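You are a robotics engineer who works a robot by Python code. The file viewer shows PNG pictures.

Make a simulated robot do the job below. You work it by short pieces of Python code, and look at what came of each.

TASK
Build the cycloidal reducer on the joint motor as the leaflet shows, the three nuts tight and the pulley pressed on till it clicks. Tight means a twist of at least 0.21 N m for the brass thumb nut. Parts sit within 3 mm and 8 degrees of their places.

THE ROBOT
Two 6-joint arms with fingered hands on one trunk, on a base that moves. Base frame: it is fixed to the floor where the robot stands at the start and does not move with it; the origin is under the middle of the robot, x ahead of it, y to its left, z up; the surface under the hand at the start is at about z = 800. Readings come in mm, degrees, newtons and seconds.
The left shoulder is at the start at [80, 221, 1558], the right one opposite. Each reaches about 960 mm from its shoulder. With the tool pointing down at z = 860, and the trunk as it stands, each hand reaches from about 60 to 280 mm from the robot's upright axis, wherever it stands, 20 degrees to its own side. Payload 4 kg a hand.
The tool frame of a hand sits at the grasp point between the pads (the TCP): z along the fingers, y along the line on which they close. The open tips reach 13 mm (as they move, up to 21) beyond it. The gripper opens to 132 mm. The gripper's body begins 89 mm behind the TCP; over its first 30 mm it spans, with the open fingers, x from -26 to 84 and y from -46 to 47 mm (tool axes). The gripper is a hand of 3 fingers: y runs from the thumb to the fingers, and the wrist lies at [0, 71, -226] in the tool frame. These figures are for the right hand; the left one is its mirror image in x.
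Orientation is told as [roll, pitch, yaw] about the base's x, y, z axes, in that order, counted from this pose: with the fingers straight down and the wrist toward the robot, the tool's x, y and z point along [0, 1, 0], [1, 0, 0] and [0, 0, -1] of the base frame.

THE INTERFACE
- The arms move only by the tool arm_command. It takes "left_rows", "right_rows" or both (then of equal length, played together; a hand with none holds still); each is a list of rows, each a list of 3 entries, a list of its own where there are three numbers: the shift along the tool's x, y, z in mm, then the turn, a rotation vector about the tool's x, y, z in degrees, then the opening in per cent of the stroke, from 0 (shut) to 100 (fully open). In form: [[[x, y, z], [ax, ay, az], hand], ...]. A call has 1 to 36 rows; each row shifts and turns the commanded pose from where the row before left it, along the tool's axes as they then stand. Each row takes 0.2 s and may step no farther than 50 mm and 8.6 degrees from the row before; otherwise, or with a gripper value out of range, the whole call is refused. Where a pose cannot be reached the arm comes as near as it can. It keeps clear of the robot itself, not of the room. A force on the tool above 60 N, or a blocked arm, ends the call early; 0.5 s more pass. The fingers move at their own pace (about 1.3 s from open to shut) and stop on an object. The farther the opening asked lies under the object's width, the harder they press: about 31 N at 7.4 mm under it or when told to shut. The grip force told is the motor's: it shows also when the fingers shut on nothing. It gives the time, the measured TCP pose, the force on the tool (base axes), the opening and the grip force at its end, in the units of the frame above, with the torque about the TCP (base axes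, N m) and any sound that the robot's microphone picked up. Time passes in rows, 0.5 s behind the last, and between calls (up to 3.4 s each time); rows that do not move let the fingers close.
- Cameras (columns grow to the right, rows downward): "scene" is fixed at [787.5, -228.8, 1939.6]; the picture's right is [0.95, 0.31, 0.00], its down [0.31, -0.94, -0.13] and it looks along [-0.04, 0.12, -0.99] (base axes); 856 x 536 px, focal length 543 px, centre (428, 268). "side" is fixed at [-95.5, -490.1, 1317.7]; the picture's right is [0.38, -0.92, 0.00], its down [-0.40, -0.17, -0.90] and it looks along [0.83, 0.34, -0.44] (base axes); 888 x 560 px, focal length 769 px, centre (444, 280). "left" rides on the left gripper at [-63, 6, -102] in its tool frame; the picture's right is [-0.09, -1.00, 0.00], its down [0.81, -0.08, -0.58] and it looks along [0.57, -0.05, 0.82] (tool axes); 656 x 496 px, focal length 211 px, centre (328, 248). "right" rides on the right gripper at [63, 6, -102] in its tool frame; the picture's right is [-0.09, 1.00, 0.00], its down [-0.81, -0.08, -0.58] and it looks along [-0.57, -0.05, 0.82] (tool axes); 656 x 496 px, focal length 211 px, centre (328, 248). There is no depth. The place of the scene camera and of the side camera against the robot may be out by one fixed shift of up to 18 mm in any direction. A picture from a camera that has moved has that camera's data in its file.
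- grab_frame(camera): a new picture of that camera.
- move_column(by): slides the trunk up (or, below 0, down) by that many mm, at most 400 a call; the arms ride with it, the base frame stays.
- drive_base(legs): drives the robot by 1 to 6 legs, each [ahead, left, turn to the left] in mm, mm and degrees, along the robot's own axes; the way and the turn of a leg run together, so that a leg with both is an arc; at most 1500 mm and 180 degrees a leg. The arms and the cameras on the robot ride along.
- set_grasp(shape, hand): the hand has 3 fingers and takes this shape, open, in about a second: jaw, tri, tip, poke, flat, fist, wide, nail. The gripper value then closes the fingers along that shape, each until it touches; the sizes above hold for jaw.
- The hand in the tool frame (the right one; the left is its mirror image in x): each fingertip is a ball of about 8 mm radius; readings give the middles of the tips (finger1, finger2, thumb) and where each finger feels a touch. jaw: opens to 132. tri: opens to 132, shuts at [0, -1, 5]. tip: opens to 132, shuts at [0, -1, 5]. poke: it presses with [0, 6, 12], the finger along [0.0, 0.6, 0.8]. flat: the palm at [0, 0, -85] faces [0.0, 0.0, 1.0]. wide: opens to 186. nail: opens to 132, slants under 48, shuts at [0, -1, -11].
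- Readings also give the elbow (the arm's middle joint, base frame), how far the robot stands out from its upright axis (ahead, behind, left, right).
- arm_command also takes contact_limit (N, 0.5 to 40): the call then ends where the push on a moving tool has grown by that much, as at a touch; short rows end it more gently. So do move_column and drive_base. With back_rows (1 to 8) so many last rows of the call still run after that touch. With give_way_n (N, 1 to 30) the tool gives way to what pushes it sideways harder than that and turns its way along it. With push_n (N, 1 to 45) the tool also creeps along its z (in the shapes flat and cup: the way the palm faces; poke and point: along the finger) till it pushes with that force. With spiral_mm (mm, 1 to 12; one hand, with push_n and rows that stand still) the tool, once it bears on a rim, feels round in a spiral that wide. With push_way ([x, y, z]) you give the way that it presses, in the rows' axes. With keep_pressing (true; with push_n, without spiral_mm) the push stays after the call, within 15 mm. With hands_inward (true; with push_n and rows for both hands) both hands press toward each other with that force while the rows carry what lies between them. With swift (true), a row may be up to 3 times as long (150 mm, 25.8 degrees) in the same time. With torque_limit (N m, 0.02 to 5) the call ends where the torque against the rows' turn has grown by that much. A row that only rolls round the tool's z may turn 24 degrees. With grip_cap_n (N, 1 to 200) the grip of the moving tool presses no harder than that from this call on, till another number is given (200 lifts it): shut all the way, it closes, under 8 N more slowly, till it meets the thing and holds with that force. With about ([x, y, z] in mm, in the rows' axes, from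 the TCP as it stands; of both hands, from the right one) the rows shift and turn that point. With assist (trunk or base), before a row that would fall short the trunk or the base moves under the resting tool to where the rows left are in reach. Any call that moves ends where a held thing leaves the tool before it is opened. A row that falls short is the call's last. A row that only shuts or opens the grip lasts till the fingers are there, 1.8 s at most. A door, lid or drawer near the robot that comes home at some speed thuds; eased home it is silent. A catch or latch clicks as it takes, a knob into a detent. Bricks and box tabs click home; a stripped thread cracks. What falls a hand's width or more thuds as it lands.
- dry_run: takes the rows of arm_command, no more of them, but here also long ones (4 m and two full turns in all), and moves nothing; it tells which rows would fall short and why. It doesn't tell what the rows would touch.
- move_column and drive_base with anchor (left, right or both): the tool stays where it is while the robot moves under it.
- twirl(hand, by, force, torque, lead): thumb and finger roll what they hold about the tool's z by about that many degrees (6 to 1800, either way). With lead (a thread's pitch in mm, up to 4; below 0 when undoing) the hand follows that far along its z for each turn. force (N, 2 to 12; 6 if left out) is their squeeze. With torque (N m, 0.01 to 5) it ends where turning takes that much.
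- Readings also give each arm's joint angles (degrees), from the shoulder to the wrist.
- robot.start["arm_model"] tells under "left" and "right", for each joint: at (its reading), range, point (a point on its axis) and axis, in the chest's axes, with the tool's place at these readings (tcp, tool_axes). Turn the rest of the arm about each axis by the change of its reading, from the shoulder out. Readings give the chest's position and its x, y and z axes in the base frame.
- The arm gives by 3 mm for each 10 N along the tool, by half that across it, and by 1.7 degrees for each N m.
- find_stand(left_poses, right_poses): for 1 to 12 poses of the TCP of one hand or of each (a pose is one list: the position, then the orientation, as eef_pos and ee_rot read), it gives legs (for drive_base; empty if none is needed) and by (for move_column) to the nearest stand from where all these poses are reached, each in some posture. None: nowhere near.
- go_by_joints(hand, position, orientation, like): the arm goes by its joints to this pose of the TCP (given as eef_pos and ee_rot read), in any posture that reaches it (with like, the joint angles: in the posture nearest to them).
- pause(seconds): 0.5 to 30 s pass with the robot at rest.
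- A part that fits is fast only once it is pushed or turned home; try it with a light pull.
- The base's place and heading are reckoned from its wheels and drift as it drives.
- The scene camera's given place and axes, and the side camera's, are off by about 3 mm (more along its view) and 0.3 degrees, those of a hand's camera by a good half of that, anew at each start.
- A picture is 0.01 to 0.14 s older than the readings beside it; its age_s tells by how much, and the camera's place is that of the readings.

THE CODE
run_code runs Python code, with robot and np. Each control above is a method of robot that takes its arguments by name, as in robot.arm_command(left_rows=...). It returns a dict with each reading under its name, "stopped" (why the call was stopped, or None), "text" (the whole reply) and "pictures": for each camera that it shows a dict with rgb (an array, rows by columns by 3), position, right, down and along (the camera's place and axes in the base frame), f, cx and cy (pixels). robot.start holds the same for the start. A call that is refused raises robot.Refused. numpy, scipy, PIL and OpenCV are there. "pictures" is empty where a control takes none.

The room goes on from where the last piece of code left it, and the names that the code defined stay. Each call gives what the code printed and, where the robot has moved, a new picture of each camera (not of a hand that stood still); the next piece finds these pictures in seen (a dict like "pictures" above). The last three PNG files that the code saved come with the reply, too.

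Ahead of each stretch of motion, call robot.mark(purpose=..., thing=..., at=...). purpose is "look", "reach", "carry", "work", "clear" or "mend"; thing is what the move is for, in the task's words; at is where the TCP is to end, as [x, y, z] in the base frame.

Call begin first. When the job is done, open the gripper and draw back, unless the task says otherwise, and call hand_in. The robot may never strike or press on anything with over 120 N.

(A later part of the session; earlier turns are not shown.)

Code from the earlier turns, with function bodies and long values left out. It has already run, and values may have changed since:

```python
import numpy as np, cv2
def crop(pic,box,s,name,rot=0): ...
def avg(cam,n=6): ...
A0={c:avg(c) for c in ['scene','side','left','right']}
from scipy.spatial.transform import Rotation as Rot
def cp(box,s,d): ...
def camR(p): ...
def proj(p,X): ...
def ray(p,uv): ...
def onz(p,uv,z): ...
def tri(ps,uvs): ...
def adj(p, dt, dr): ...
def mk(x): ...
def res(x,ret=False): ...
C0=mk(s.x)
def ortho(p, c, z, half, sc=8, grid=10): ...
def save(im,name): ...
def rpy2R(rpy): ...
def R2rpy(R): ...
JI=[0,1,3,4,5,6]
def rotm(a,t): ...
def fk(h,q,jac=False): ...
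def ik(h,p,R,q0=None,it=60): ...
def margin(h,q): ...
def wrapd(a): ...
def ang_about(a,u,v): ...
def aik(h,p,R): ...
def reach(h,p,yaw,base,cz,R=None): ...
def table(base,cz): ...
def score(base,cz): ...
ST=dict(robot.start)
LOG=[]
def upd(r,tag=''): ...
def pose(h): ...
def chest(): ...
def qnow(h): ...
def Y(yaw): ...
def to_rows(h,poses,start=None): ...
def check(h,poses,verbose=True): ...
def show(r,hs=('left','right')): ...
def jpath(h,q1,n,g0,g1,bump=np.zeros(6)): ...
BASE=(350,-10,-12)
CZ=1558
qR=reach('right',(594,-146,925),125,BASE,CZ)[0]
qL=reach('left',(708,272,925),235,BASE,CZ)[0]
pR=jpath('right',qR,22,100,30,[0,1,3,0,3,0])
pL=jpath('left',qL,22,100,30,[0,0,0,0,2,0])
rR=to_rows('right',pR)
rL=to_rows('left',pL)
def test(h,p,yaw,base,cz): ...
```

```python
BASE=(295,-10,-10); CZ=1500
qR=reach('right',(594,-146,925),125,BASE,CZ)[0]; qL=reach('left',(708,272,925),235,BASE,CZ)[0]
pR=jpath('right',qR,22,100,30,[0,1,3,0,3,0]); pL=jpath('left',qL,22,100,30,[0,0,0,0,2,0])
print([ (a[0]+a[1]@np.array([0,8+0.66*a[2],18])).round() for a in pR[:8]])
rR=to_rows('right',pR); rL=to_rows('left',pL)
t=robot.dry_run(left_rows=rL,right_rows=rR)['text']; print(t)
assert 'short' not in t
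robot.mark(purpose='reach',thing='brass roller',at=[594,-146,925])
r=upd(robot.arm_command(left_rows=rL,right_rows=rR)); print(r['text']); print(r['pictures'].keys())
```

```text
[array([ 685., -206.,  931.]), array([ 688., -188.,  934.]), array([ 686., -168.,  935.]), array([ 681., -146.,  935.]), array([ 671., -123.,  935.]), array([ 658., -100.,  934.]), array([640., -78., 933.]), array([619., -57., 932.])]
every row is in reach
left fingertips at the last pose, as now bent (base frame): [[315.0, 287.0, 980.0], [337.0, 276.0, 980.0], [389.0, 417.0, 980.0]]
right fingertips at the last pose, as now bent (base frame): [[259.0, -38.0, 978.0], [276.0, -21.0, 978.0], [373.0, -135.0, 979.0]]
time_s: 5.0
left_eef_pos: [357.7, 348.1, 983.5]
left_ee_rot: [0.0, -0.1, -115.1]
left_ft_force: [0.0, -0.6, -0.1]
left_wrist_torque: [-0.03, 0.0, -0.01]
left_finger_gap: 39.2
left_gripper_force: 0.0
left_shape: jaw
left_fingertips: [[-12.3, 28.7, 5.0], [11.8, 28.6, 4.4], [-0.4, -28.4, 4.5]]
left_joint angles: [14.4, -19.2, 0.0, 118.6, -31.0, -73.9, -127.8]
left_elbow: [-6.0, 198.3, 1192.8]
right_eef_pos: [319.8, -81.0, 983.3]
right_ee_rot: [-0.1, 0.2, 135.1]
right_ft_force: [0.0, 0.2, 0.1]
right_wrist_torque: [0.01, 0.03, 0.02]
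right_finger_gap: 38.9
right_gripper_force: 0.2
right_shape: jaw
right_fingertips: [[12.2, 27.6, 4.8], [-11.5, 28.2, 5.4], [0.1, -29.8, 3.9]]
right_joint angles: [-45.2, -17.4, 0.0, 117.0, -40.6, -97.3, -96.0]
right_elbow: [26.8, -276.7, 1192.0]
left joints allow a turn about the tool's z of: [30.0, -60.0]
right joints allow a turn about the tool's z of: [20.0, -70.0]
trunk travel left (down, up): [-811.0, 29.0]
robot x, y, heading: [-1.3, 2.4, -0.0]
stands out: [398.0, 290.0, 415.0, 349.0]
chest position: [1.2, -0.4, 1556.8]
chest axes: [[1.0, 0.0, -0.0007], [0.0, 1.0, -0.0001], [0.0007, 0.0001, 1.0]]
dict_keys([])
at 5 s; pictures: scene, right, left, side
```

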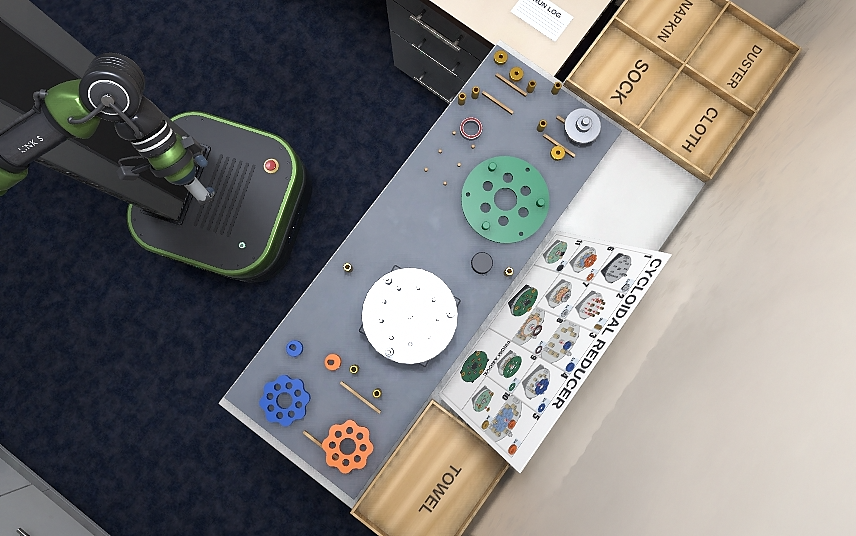

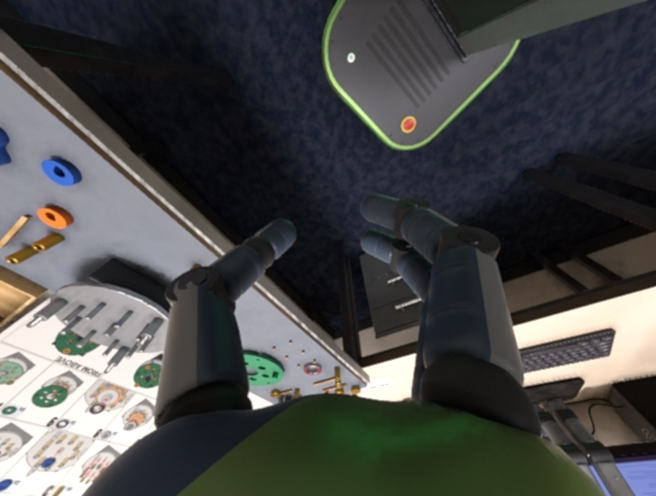

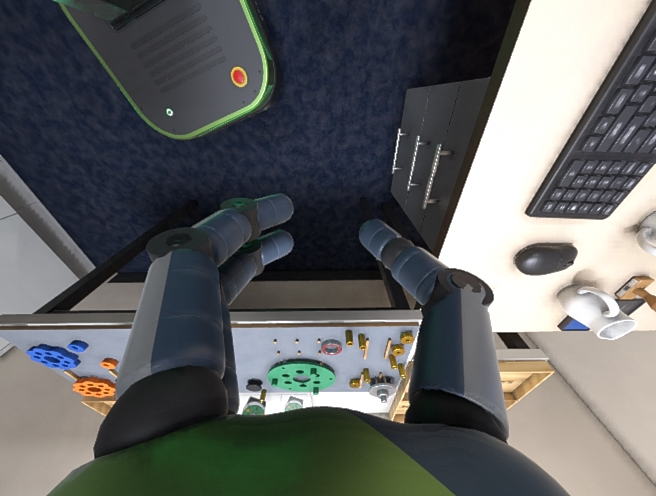

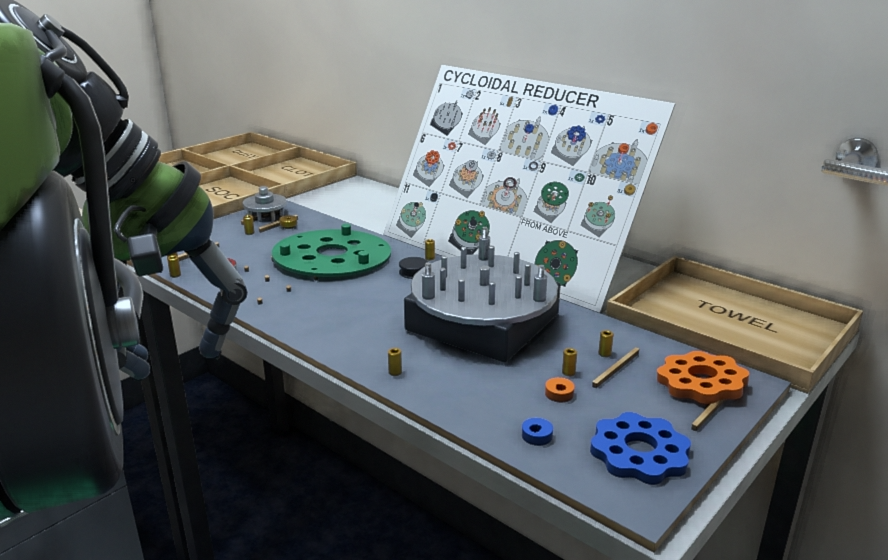

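```python
A1={c:avg(c,8) for c in ['scene','side','left','right']}
for c in ['scene','side']:
    print(A1[c]['position'],A0[c]['position'])
def fixed(c,p):
    q=dict(C0[c]); q['rgb']=p['rgb']; return q
F1={c:fixed(c,A1[c]) for c in ['scene','side']}
# rectify leaflet from side
src=np.float32([(442,66),(675,103),(601,312),(384,235)]); dst=np.float32([(0,0),(1600,0),(1600,1150),(0,1150)])
H=cv2.getPerspectiveTransform(src-0.5,dst)
save(cv2.warpPerspective(A1['side']['rgb'],H,(1600,1150),flags=cv2.INTER_LANCZOS4),'a.png')
crop(A1['side'],(390,220,570,370),9,'b.png')
src=np.float32([(668,253),(520,473),(441,399),(556,234)])
H=cv2.getPerspectiveTransform(src-0.5,dst)
save(cv2.warpPerspective(A1['scene']['rgb'],H,(1600,1150),flags=cv2.INTER_LANCZOS4),'c.png')
```

```text
[ 787.5 -228.8 1939.6] [ 787.5 -228.8 1939.6]
[ -95.5 -490.1 1317.7] [ -95.5 -490.1 1317.7]
at 5 s; pictures: a.png, b.png, c.png
```

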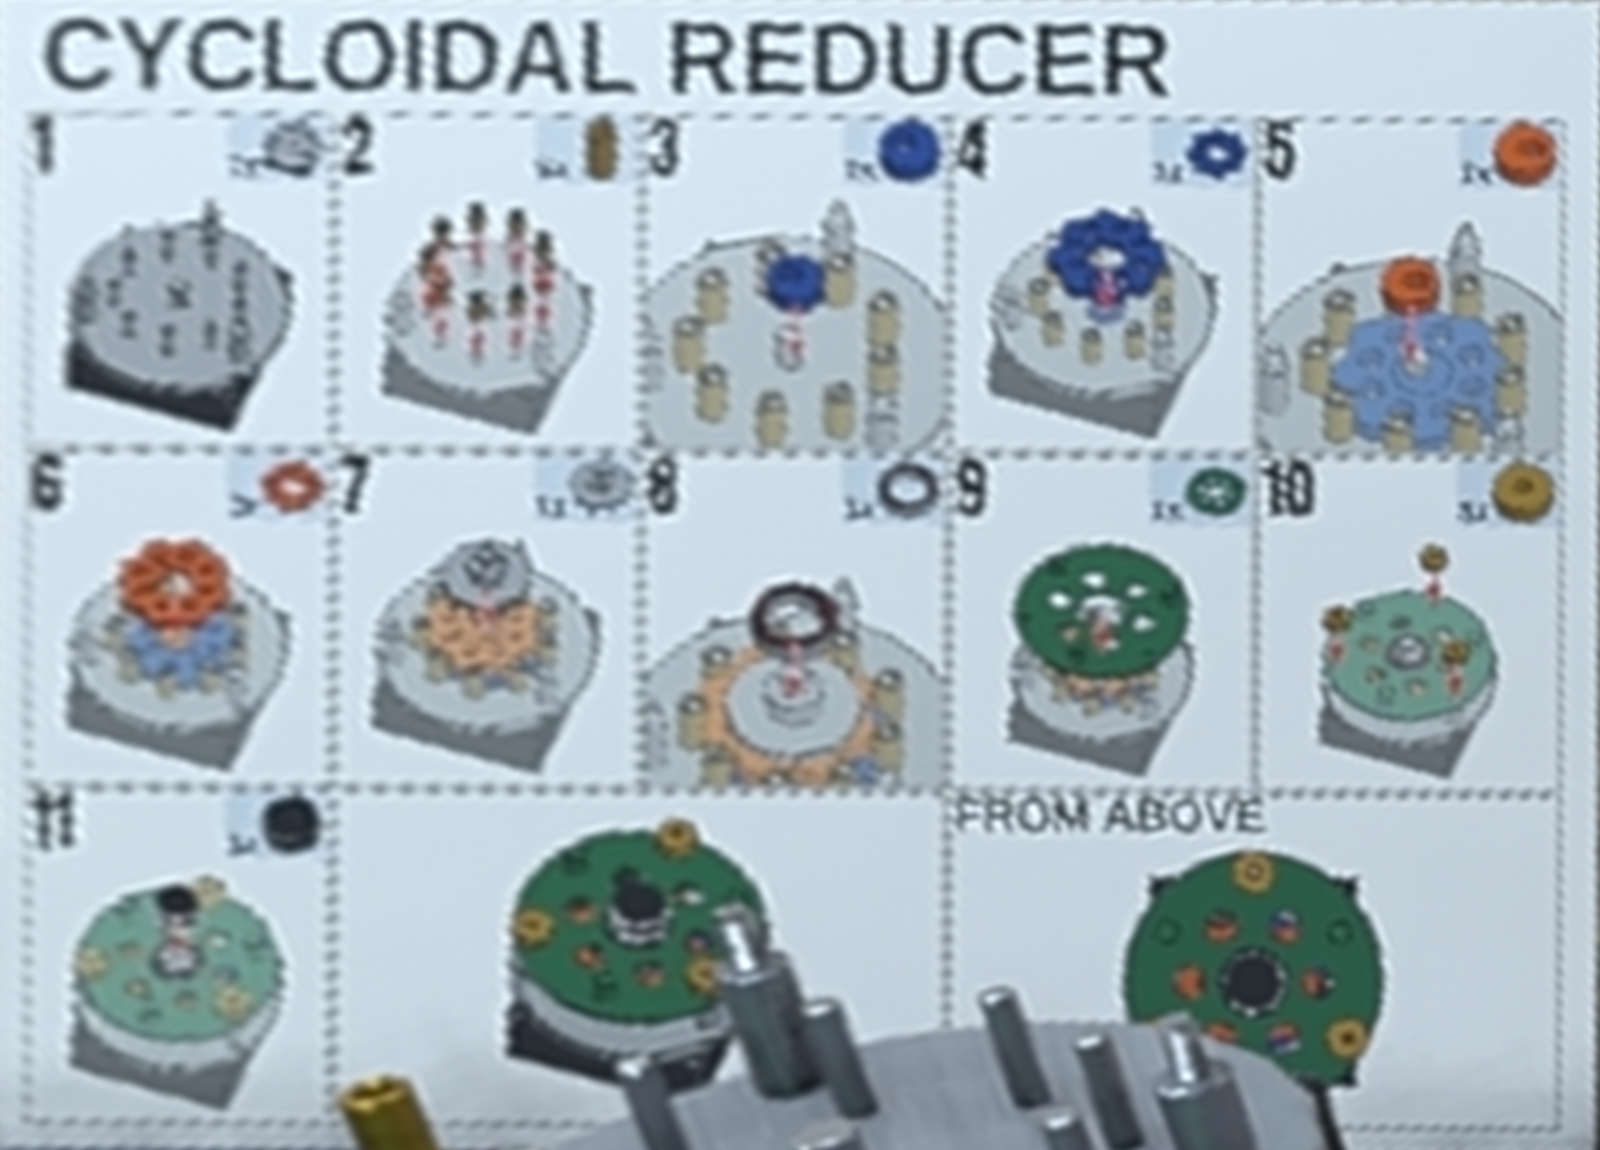

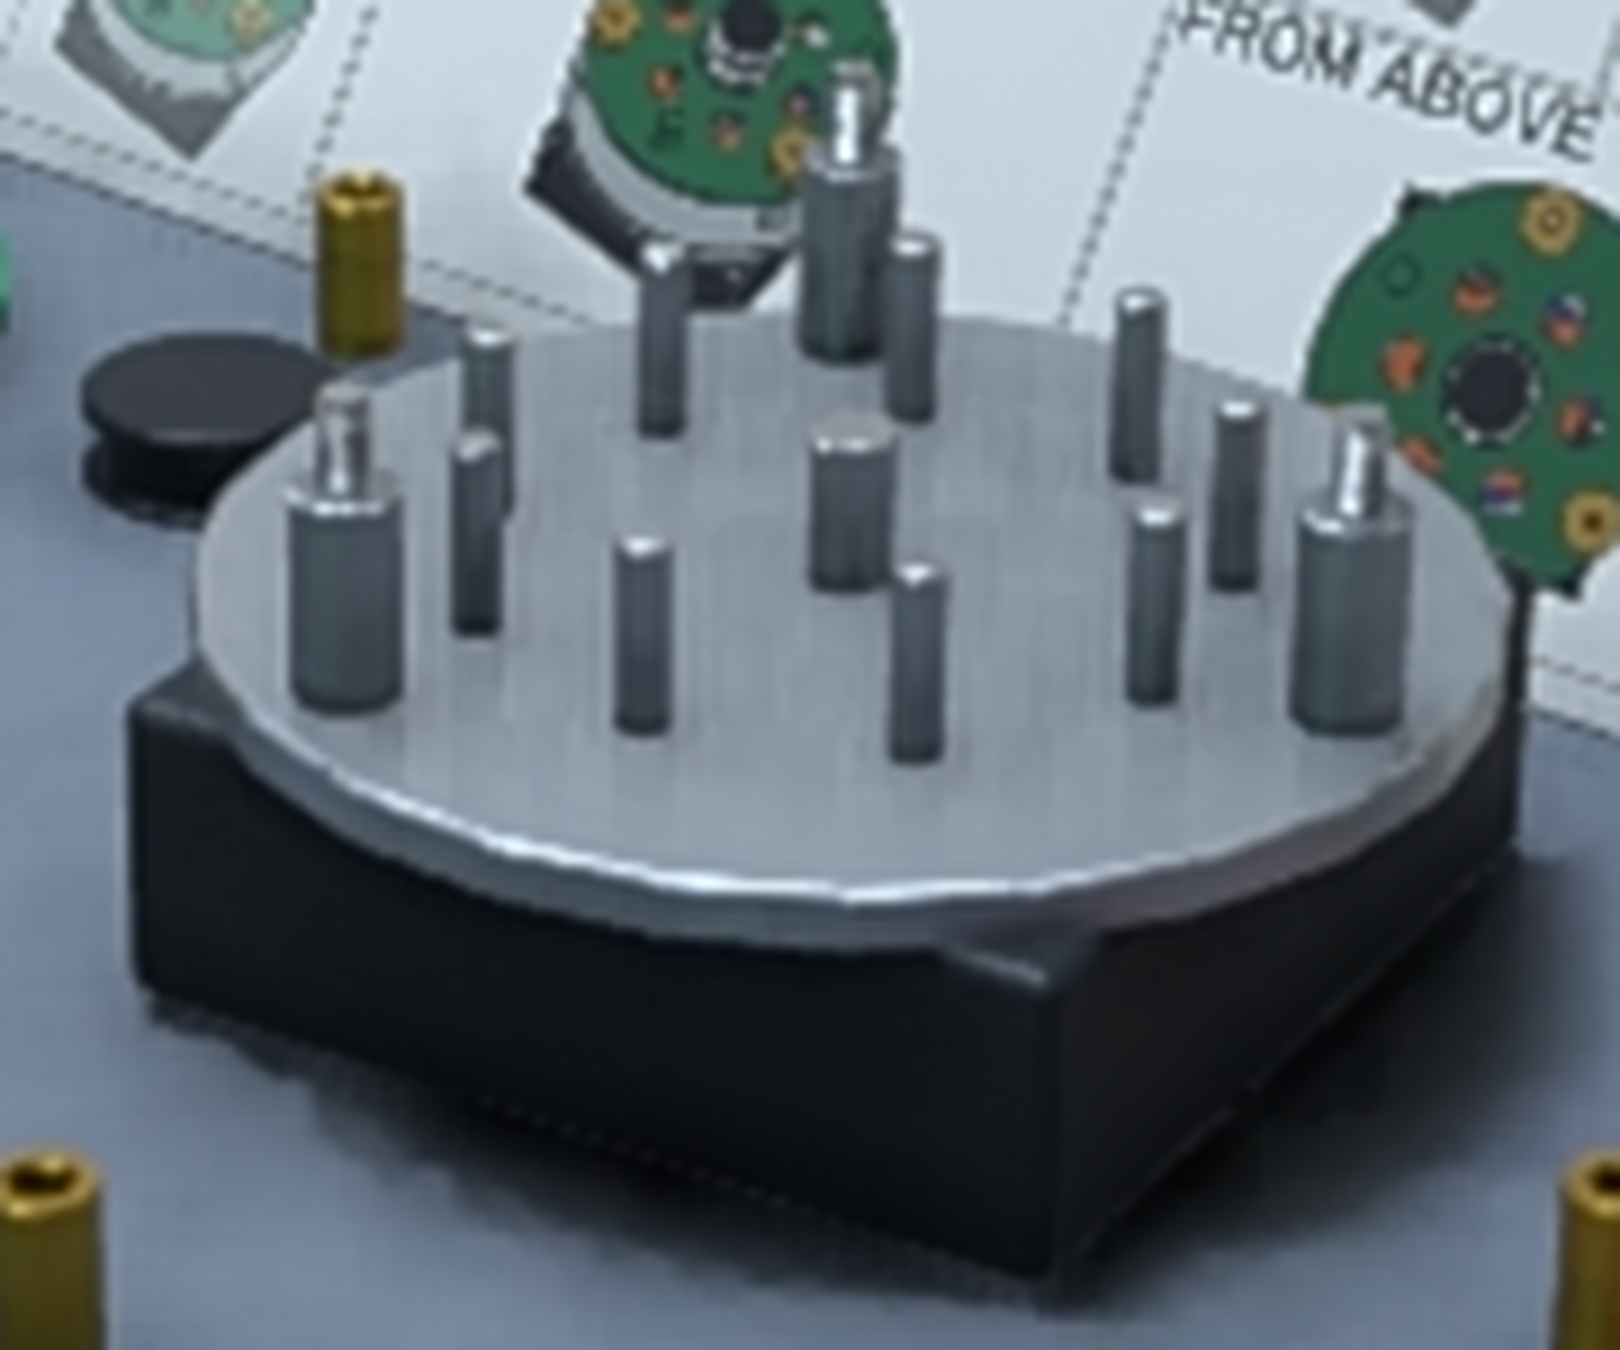

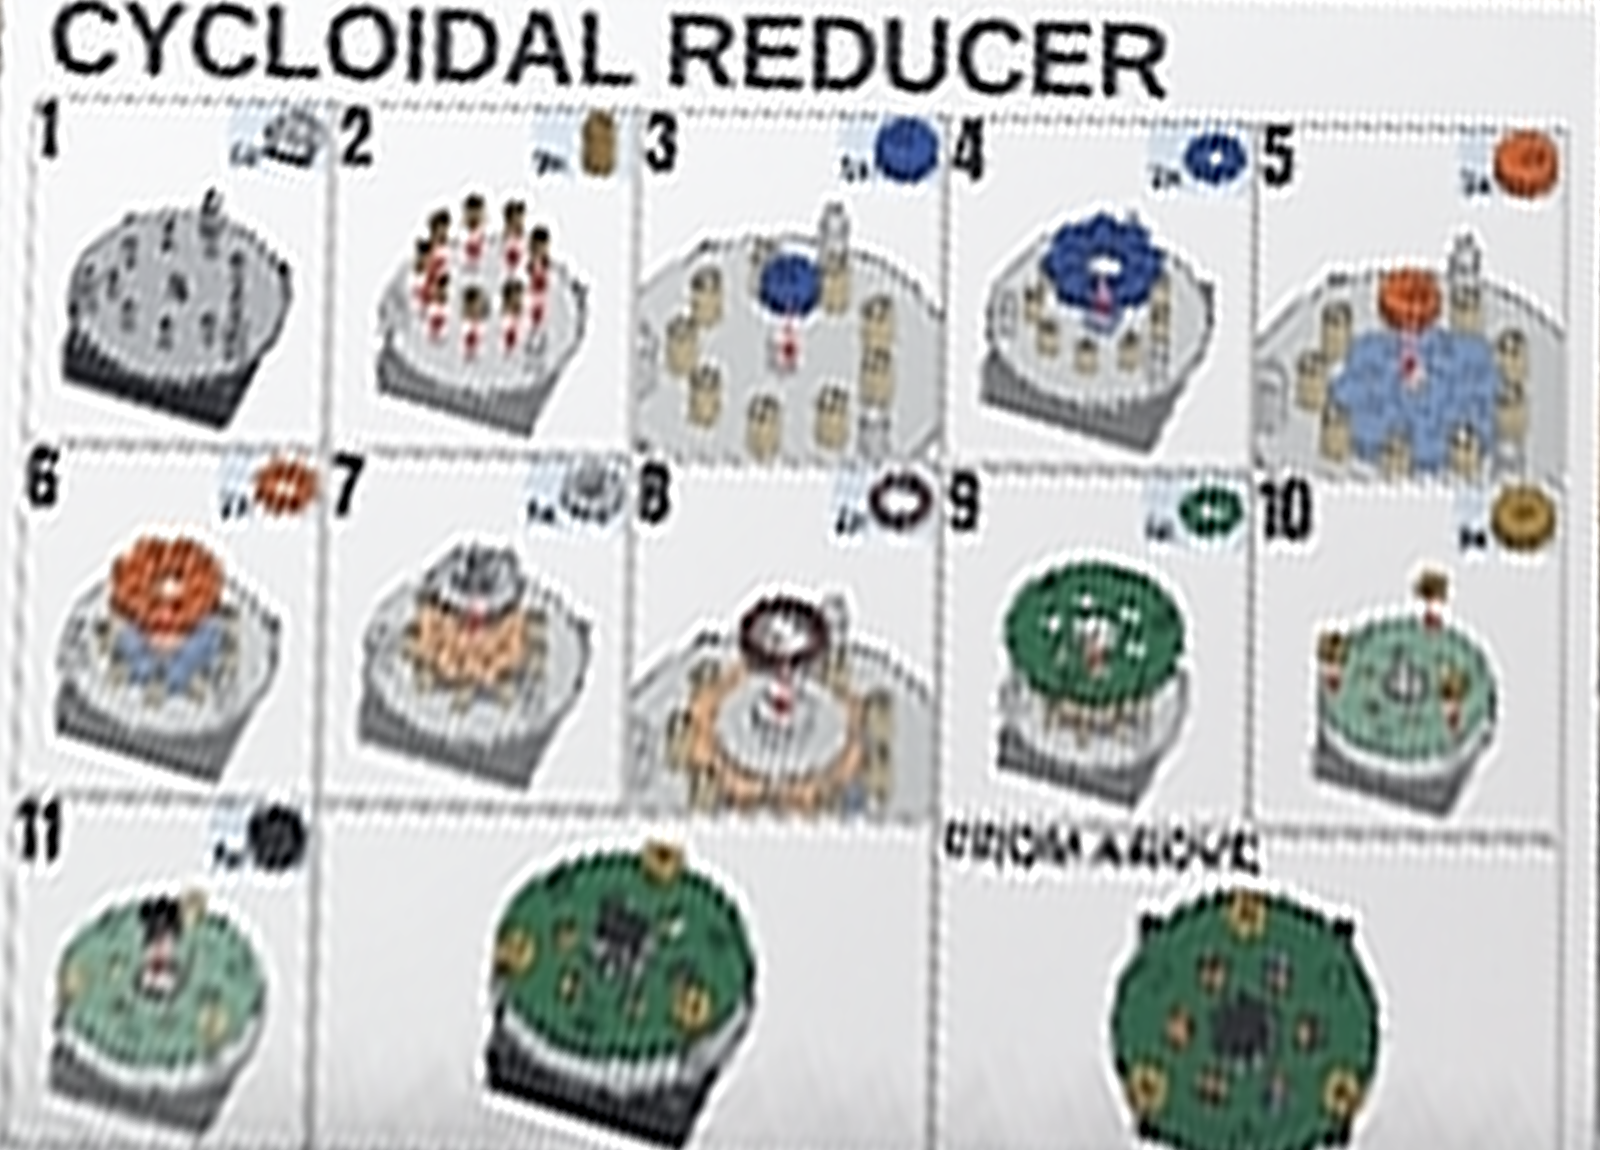

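```python
robot.mark(purpose='reach',thing='brass roller',at=[594,-146,925])
r=upd(robot.drive_base(legs=[[296,8,-10]])); show(r); print(r['robot x, y, heading'],r['chest position'])
r=upd(robot.move_column(by=-57)); show(r); print(r['robot x, y, heading'],r['chest position'])
```

```text
t 7.8 stopped: None
left pos [710.5, 264.1, 984.0] rot [-0.2, -0.2, -125.1] F [0.5, -0.3, -0.1] T [0.0, 0.02, 0.01] gap 39.2 grip 0.0 tips [[-12.3, 28.7, 5.0], [11.8, 28.6, 4.4], [-0.4, -28.4, 4.5]]
right pos [600.0, -154.6, 982.3] rot [0.1, 0.0, 124.9] F [0.2, 0.2, -0.8] T [0.0, 0.01, 0.02] gap 38.9 grip 0.1 tips [[12.2, 27.6, 4.8], [-11.5, 28.2, 5.4], [0.1, -29.8, 3.9]]
[295.2, -17.3, -10.1] [300.1, -17.9, 1559.5]
t 9.2 stopped: None
left pos [709.6, 264.1, 927.7] rot [-0.1, -0.2, -125.1] F [0.0, 0.9, -0.7] T [0.01, -0.02, 0.02] gap 39.2 grip 0.2 tips [[-12.3, 28.7, 5.0], [11.8, 28.6, 4.4], [-0.4, -28.4, 4.5]]
right pos [598.3, -152.1, 925.3] rot [0.0, 0.0, 124.9] F [0.9, 0.2, 0.3] T [-0.02, -0.01, -0.02] gap 38.9 grip 0.0 tips [[12.2, 27.6, 4.8], [-11.5, 28.2, 5.4], [0.1, -29.8, 3.9]]
[295.1, -17.3, -10.1] [299.6, -18.4, 1502.5]
at 9 s; pictures: scene, right, left, side
```

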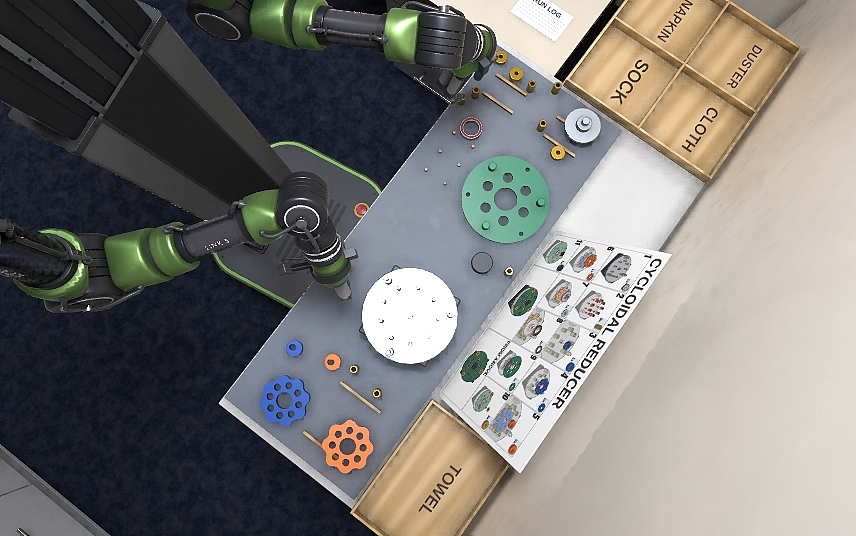

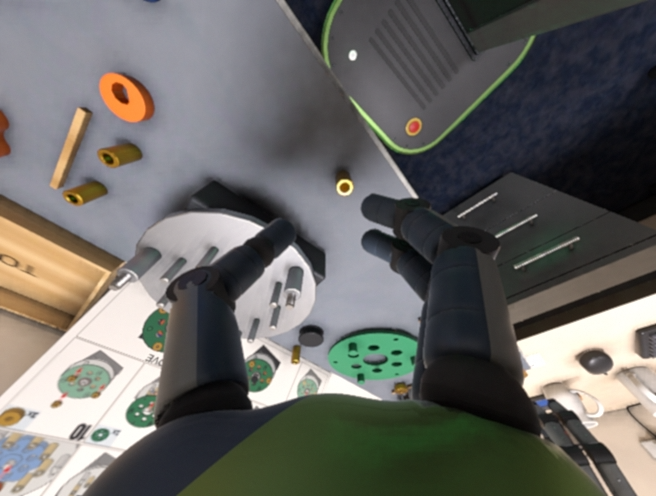

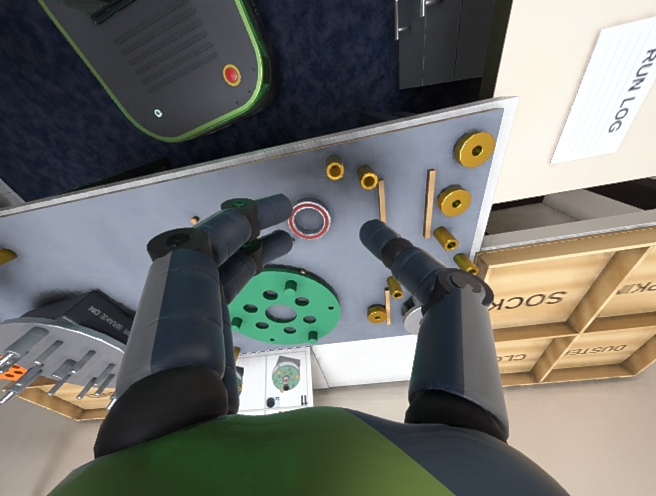

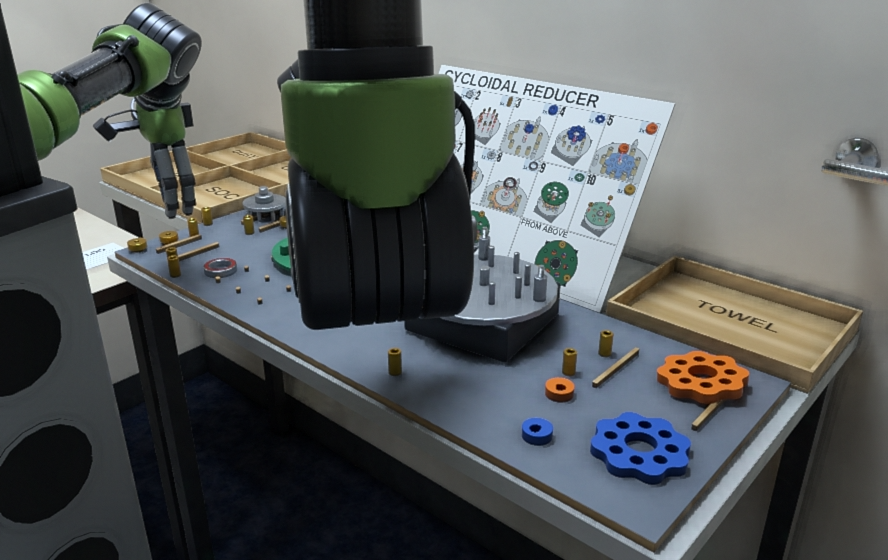

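```python
V=[]  # views for the fit
def view(h,n=5):
    p=avg(h,n); p['tcp']=pose(h); p['hand']=h; p['tips']=np.array(ST[h+'_fingertips']); return p
A2={h:view(h) for h in ['left','right']}
for h in A2:
    p=A2[h]; t,R=p['tcp']; print(h,R.T@(p['position']-t),np.round(camR(p)@R,4).tolist())
crop(A2['left'],(0,260,170,420),8,'a.png')
crop(A2['left'],(220,120,510,360),5.5,'b.png')
crop(A2['right'],(40,60,430,400),4,'c.png')
```

```text
left [ -63.     5.5 -101.4] [[-0.0934, -0.9956, -0.0008], [0.8139, -0.0759, -0.5761], [0.5735, -0.0545, 0.8174]]
right [  63.1    4.5 -102.6] [[-0.092, 0.9958, 0.0003], [-0.8142, -0.075, -0.5757], [-0.5732, -0.0532, 0.8177]]
at 9 s; pictures: a.png, b.png, c.png
```

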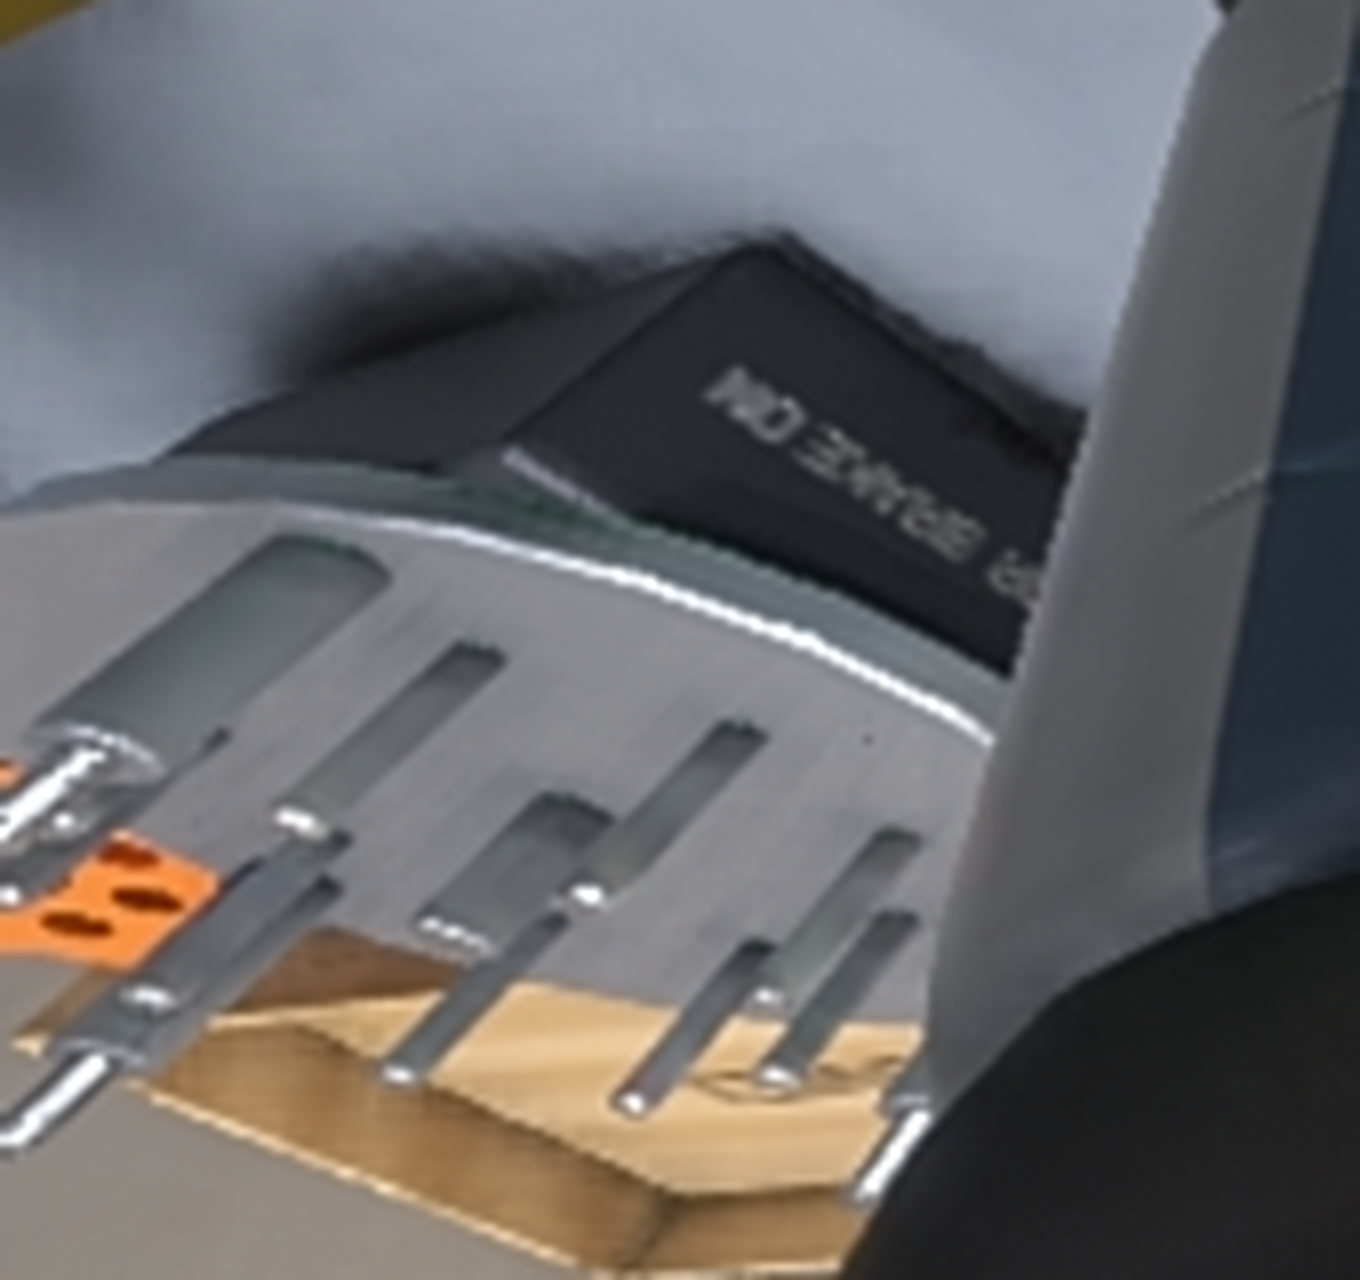

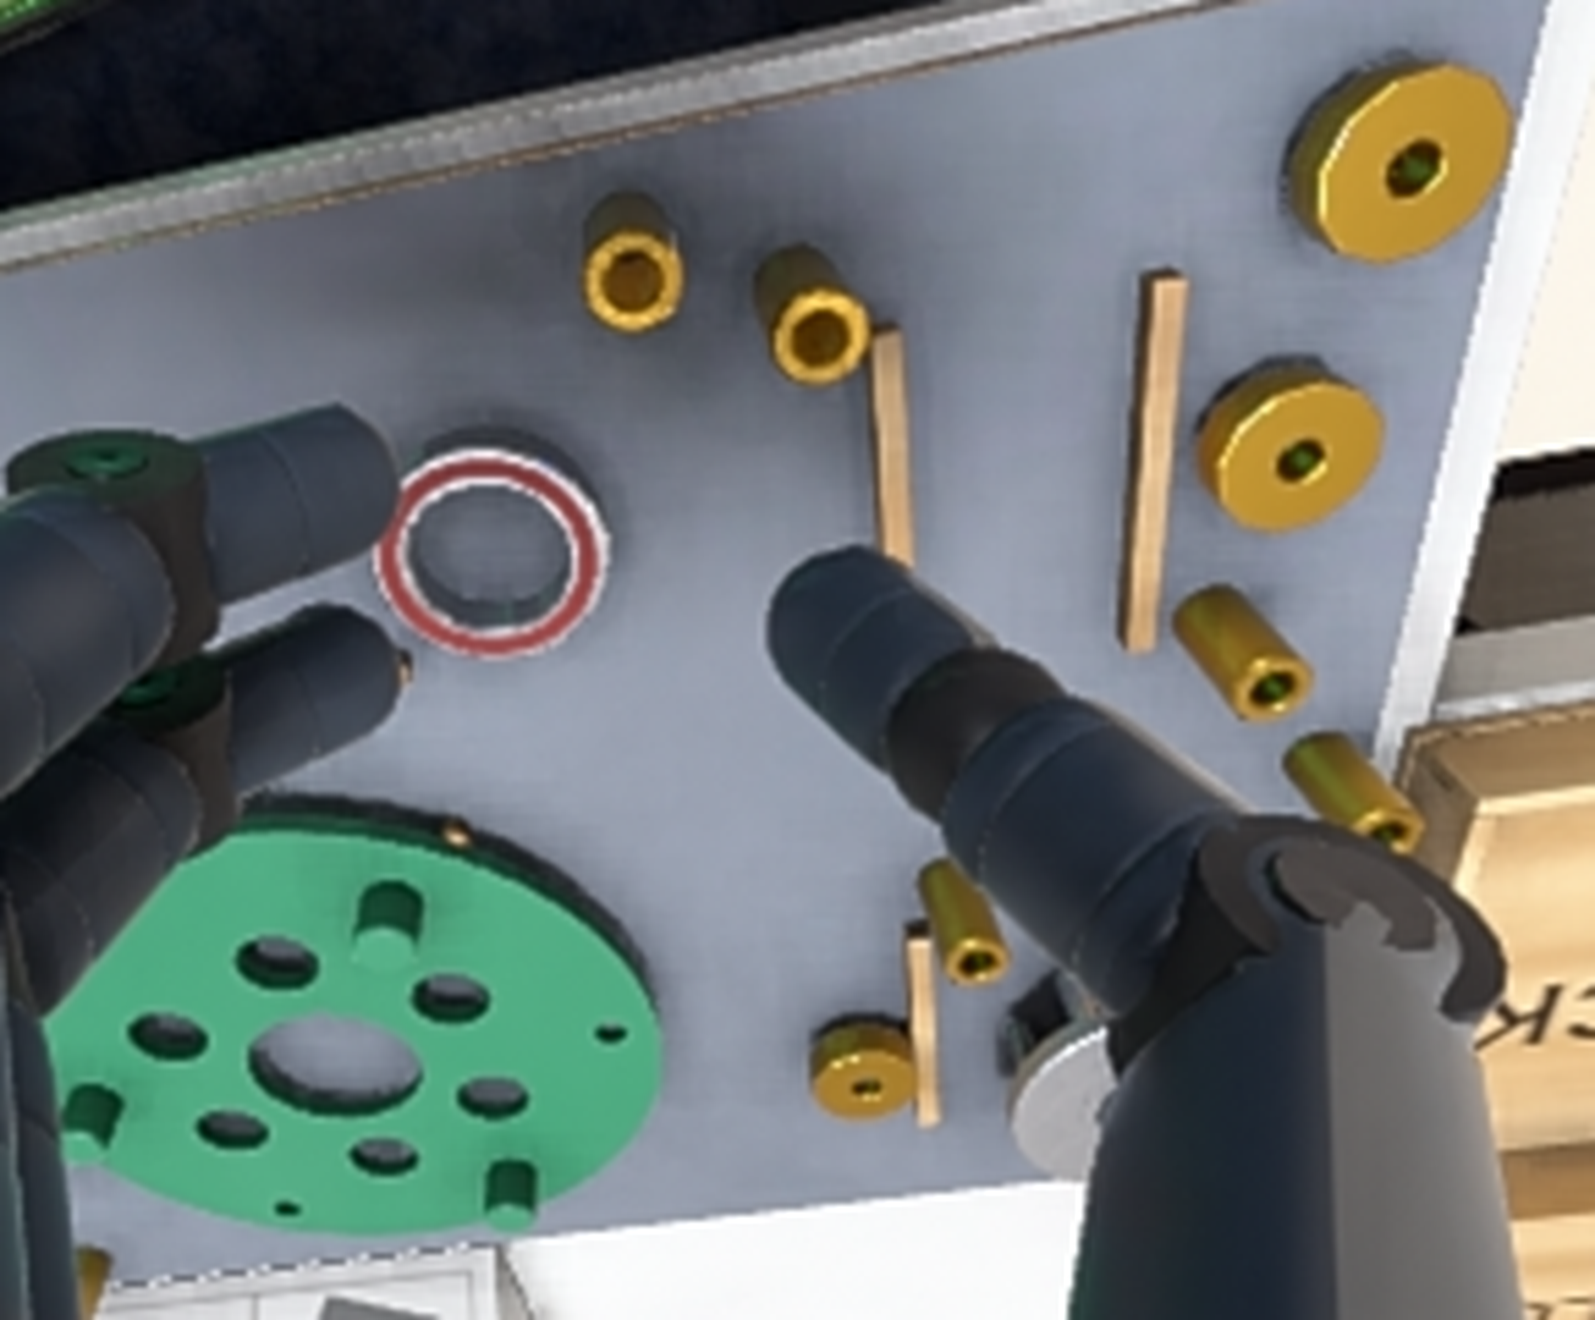

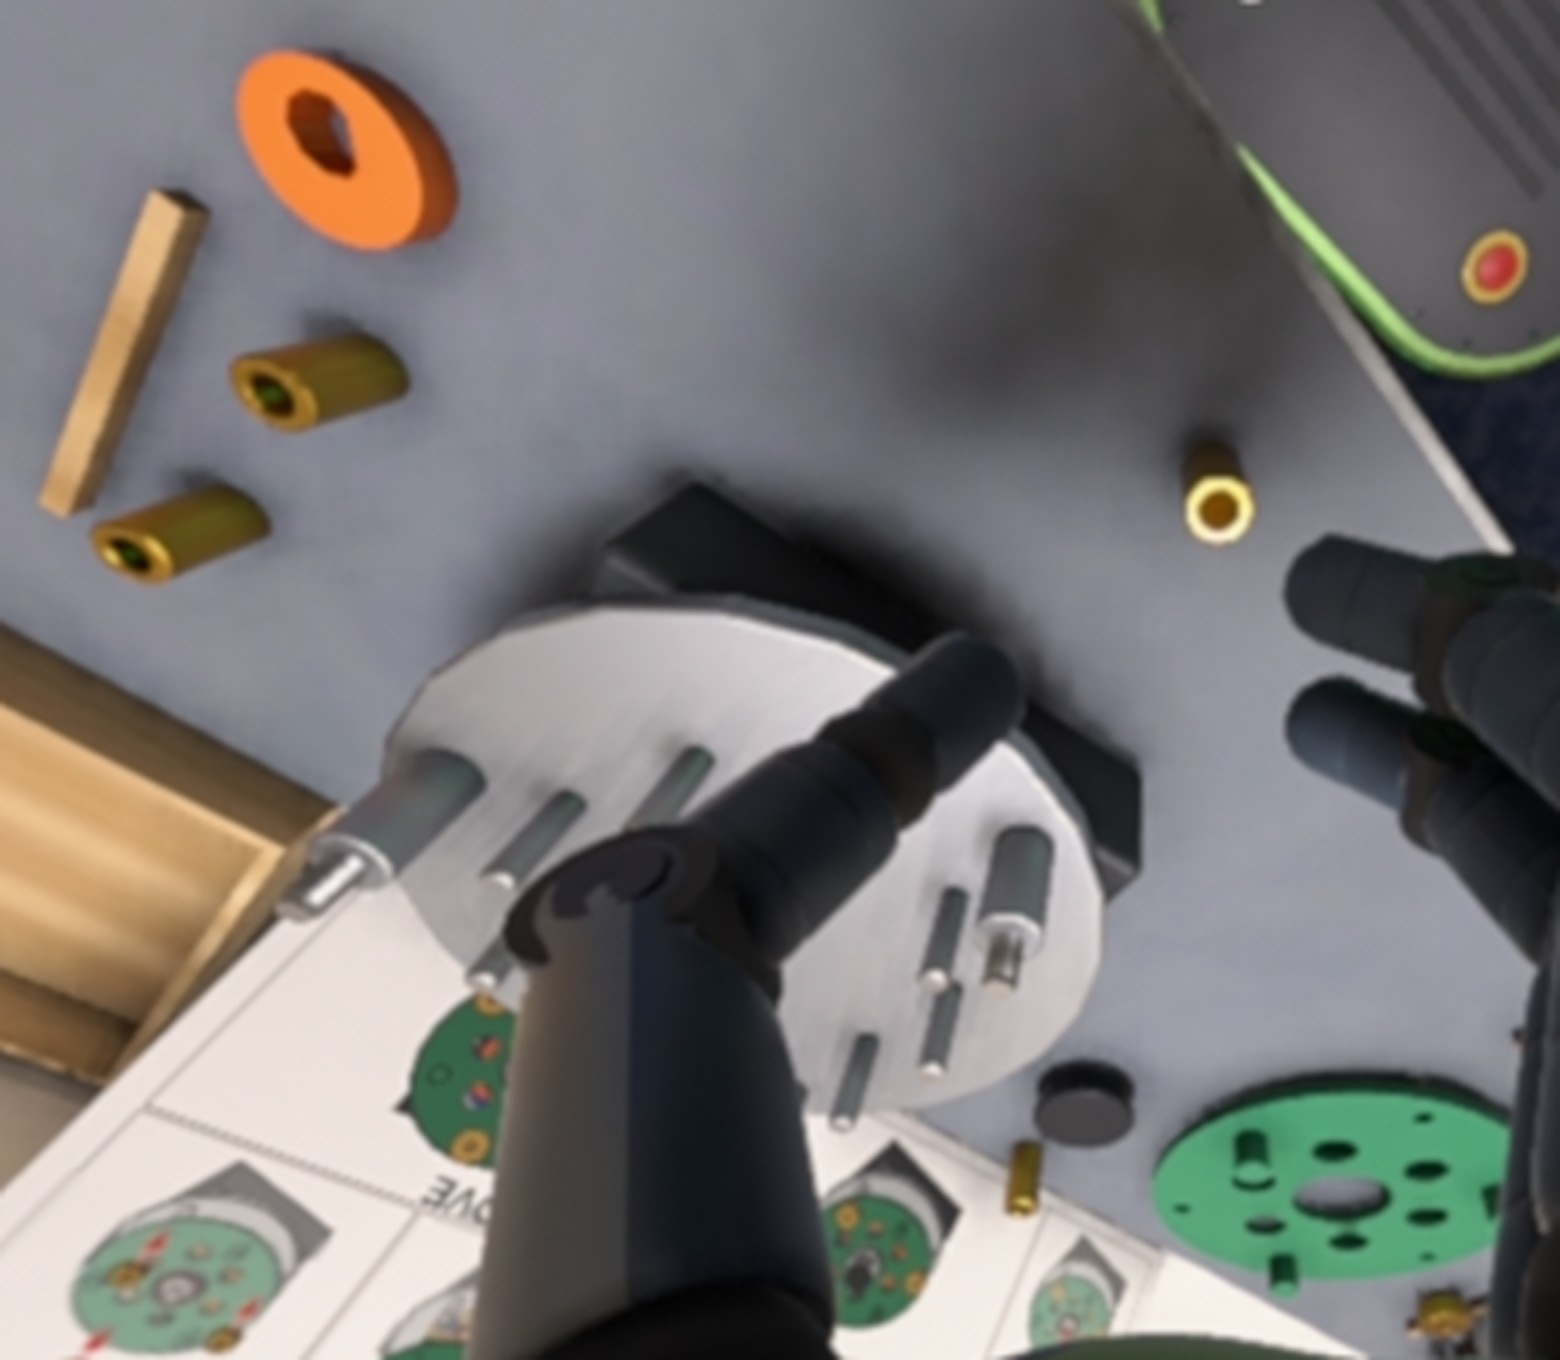

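```python
states=[robot.start,LOG[0][1],LOG[2][1]]
for A,S in zip([A0,A1,A2],states):
    for h in ['left','right']:
        p=A[h]; t=np.array(S[h+'_eef_pos']); R=rpy2R(S[h+'_ee_rot'])
        M=np.array(S['chest axes']).T; c=np.array(S['chest position']); pf,Rf=fk(h,np.array(S[h+'_joint angles'])[JI]); pf=c+M@pf
        print(h,np.round(R.T@(p['position']-t),2).tolist(),np.round(camR(p)@R,4).tolist(),'fk-tcp',pf-t)
for h in ['left','right']:
    print(seen[h]['position'],A2[h]['position'],robot.start['pictures'][h]['position'],A0[h]['position'])
```

```text
left [-62.8, 4.64, -103.12] [[-0.0918, -0.9958, 0.0008], [0.8137, -0.0755, -0.5763], [0.5739, -0.0523, 0.8172]] fk-tcp [-4.6 -0.5  3.7]
right [64.0, 6.54, -103.62] [[-0.0929, 0.9957, -0.002], [-0.815, -0.0772, -0.5743], [-0.572, -0.0517, 0.8186]] fk-tcp [-3.9 -0.1  3.1]
left [-63.11, 5.01, -103.09] [[-0.0913, -0.9958, -0.0003], [0.8159, -0.0746, -0.5734], [0.571, -0.0526, 0.8193]] fk-tcp [-2.9 -0.2  0.6]
right [62.25, 6.05, -100.93] [[-0.0956, 0.9954, -0.0015], [-0.8143, -0.0791, -0.5751], [-0.5725, -0.0538, 0.8181]] fk-tcp [-3.  -0.5 -0.3]
left [-63.03, 5.54, -101.37] [[-0.0934, -0.9956, -0.0008], [0.8139, -0.0759, -0.5761], [0.5735, -0.0545, 0.8174]] fk-tcp [-1.5 -0.4  1.4]
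right [63.07, 4.49, -102.6] [[-0.092, 0.9958, 0.0003], [-0.8142, -0.075, -0.5757], [-0.5732, -0.0532, 0.8177]] fk-tcp [-2.  -1.8  2. ]
[ 655.2  296.  1029.2] [ 655.2  296.  1029.2] [ 642.4  184.  1086.9] [ 642.4  184.  1086.9]
[ 544.  -184.5 1027.9] [ 544.  -184.5 1027.9] [ 607.  -156.7 1045.5] [ 607.  -156.7 1045.5]
at 9 s; pictures: none, as the robot has not moved
```

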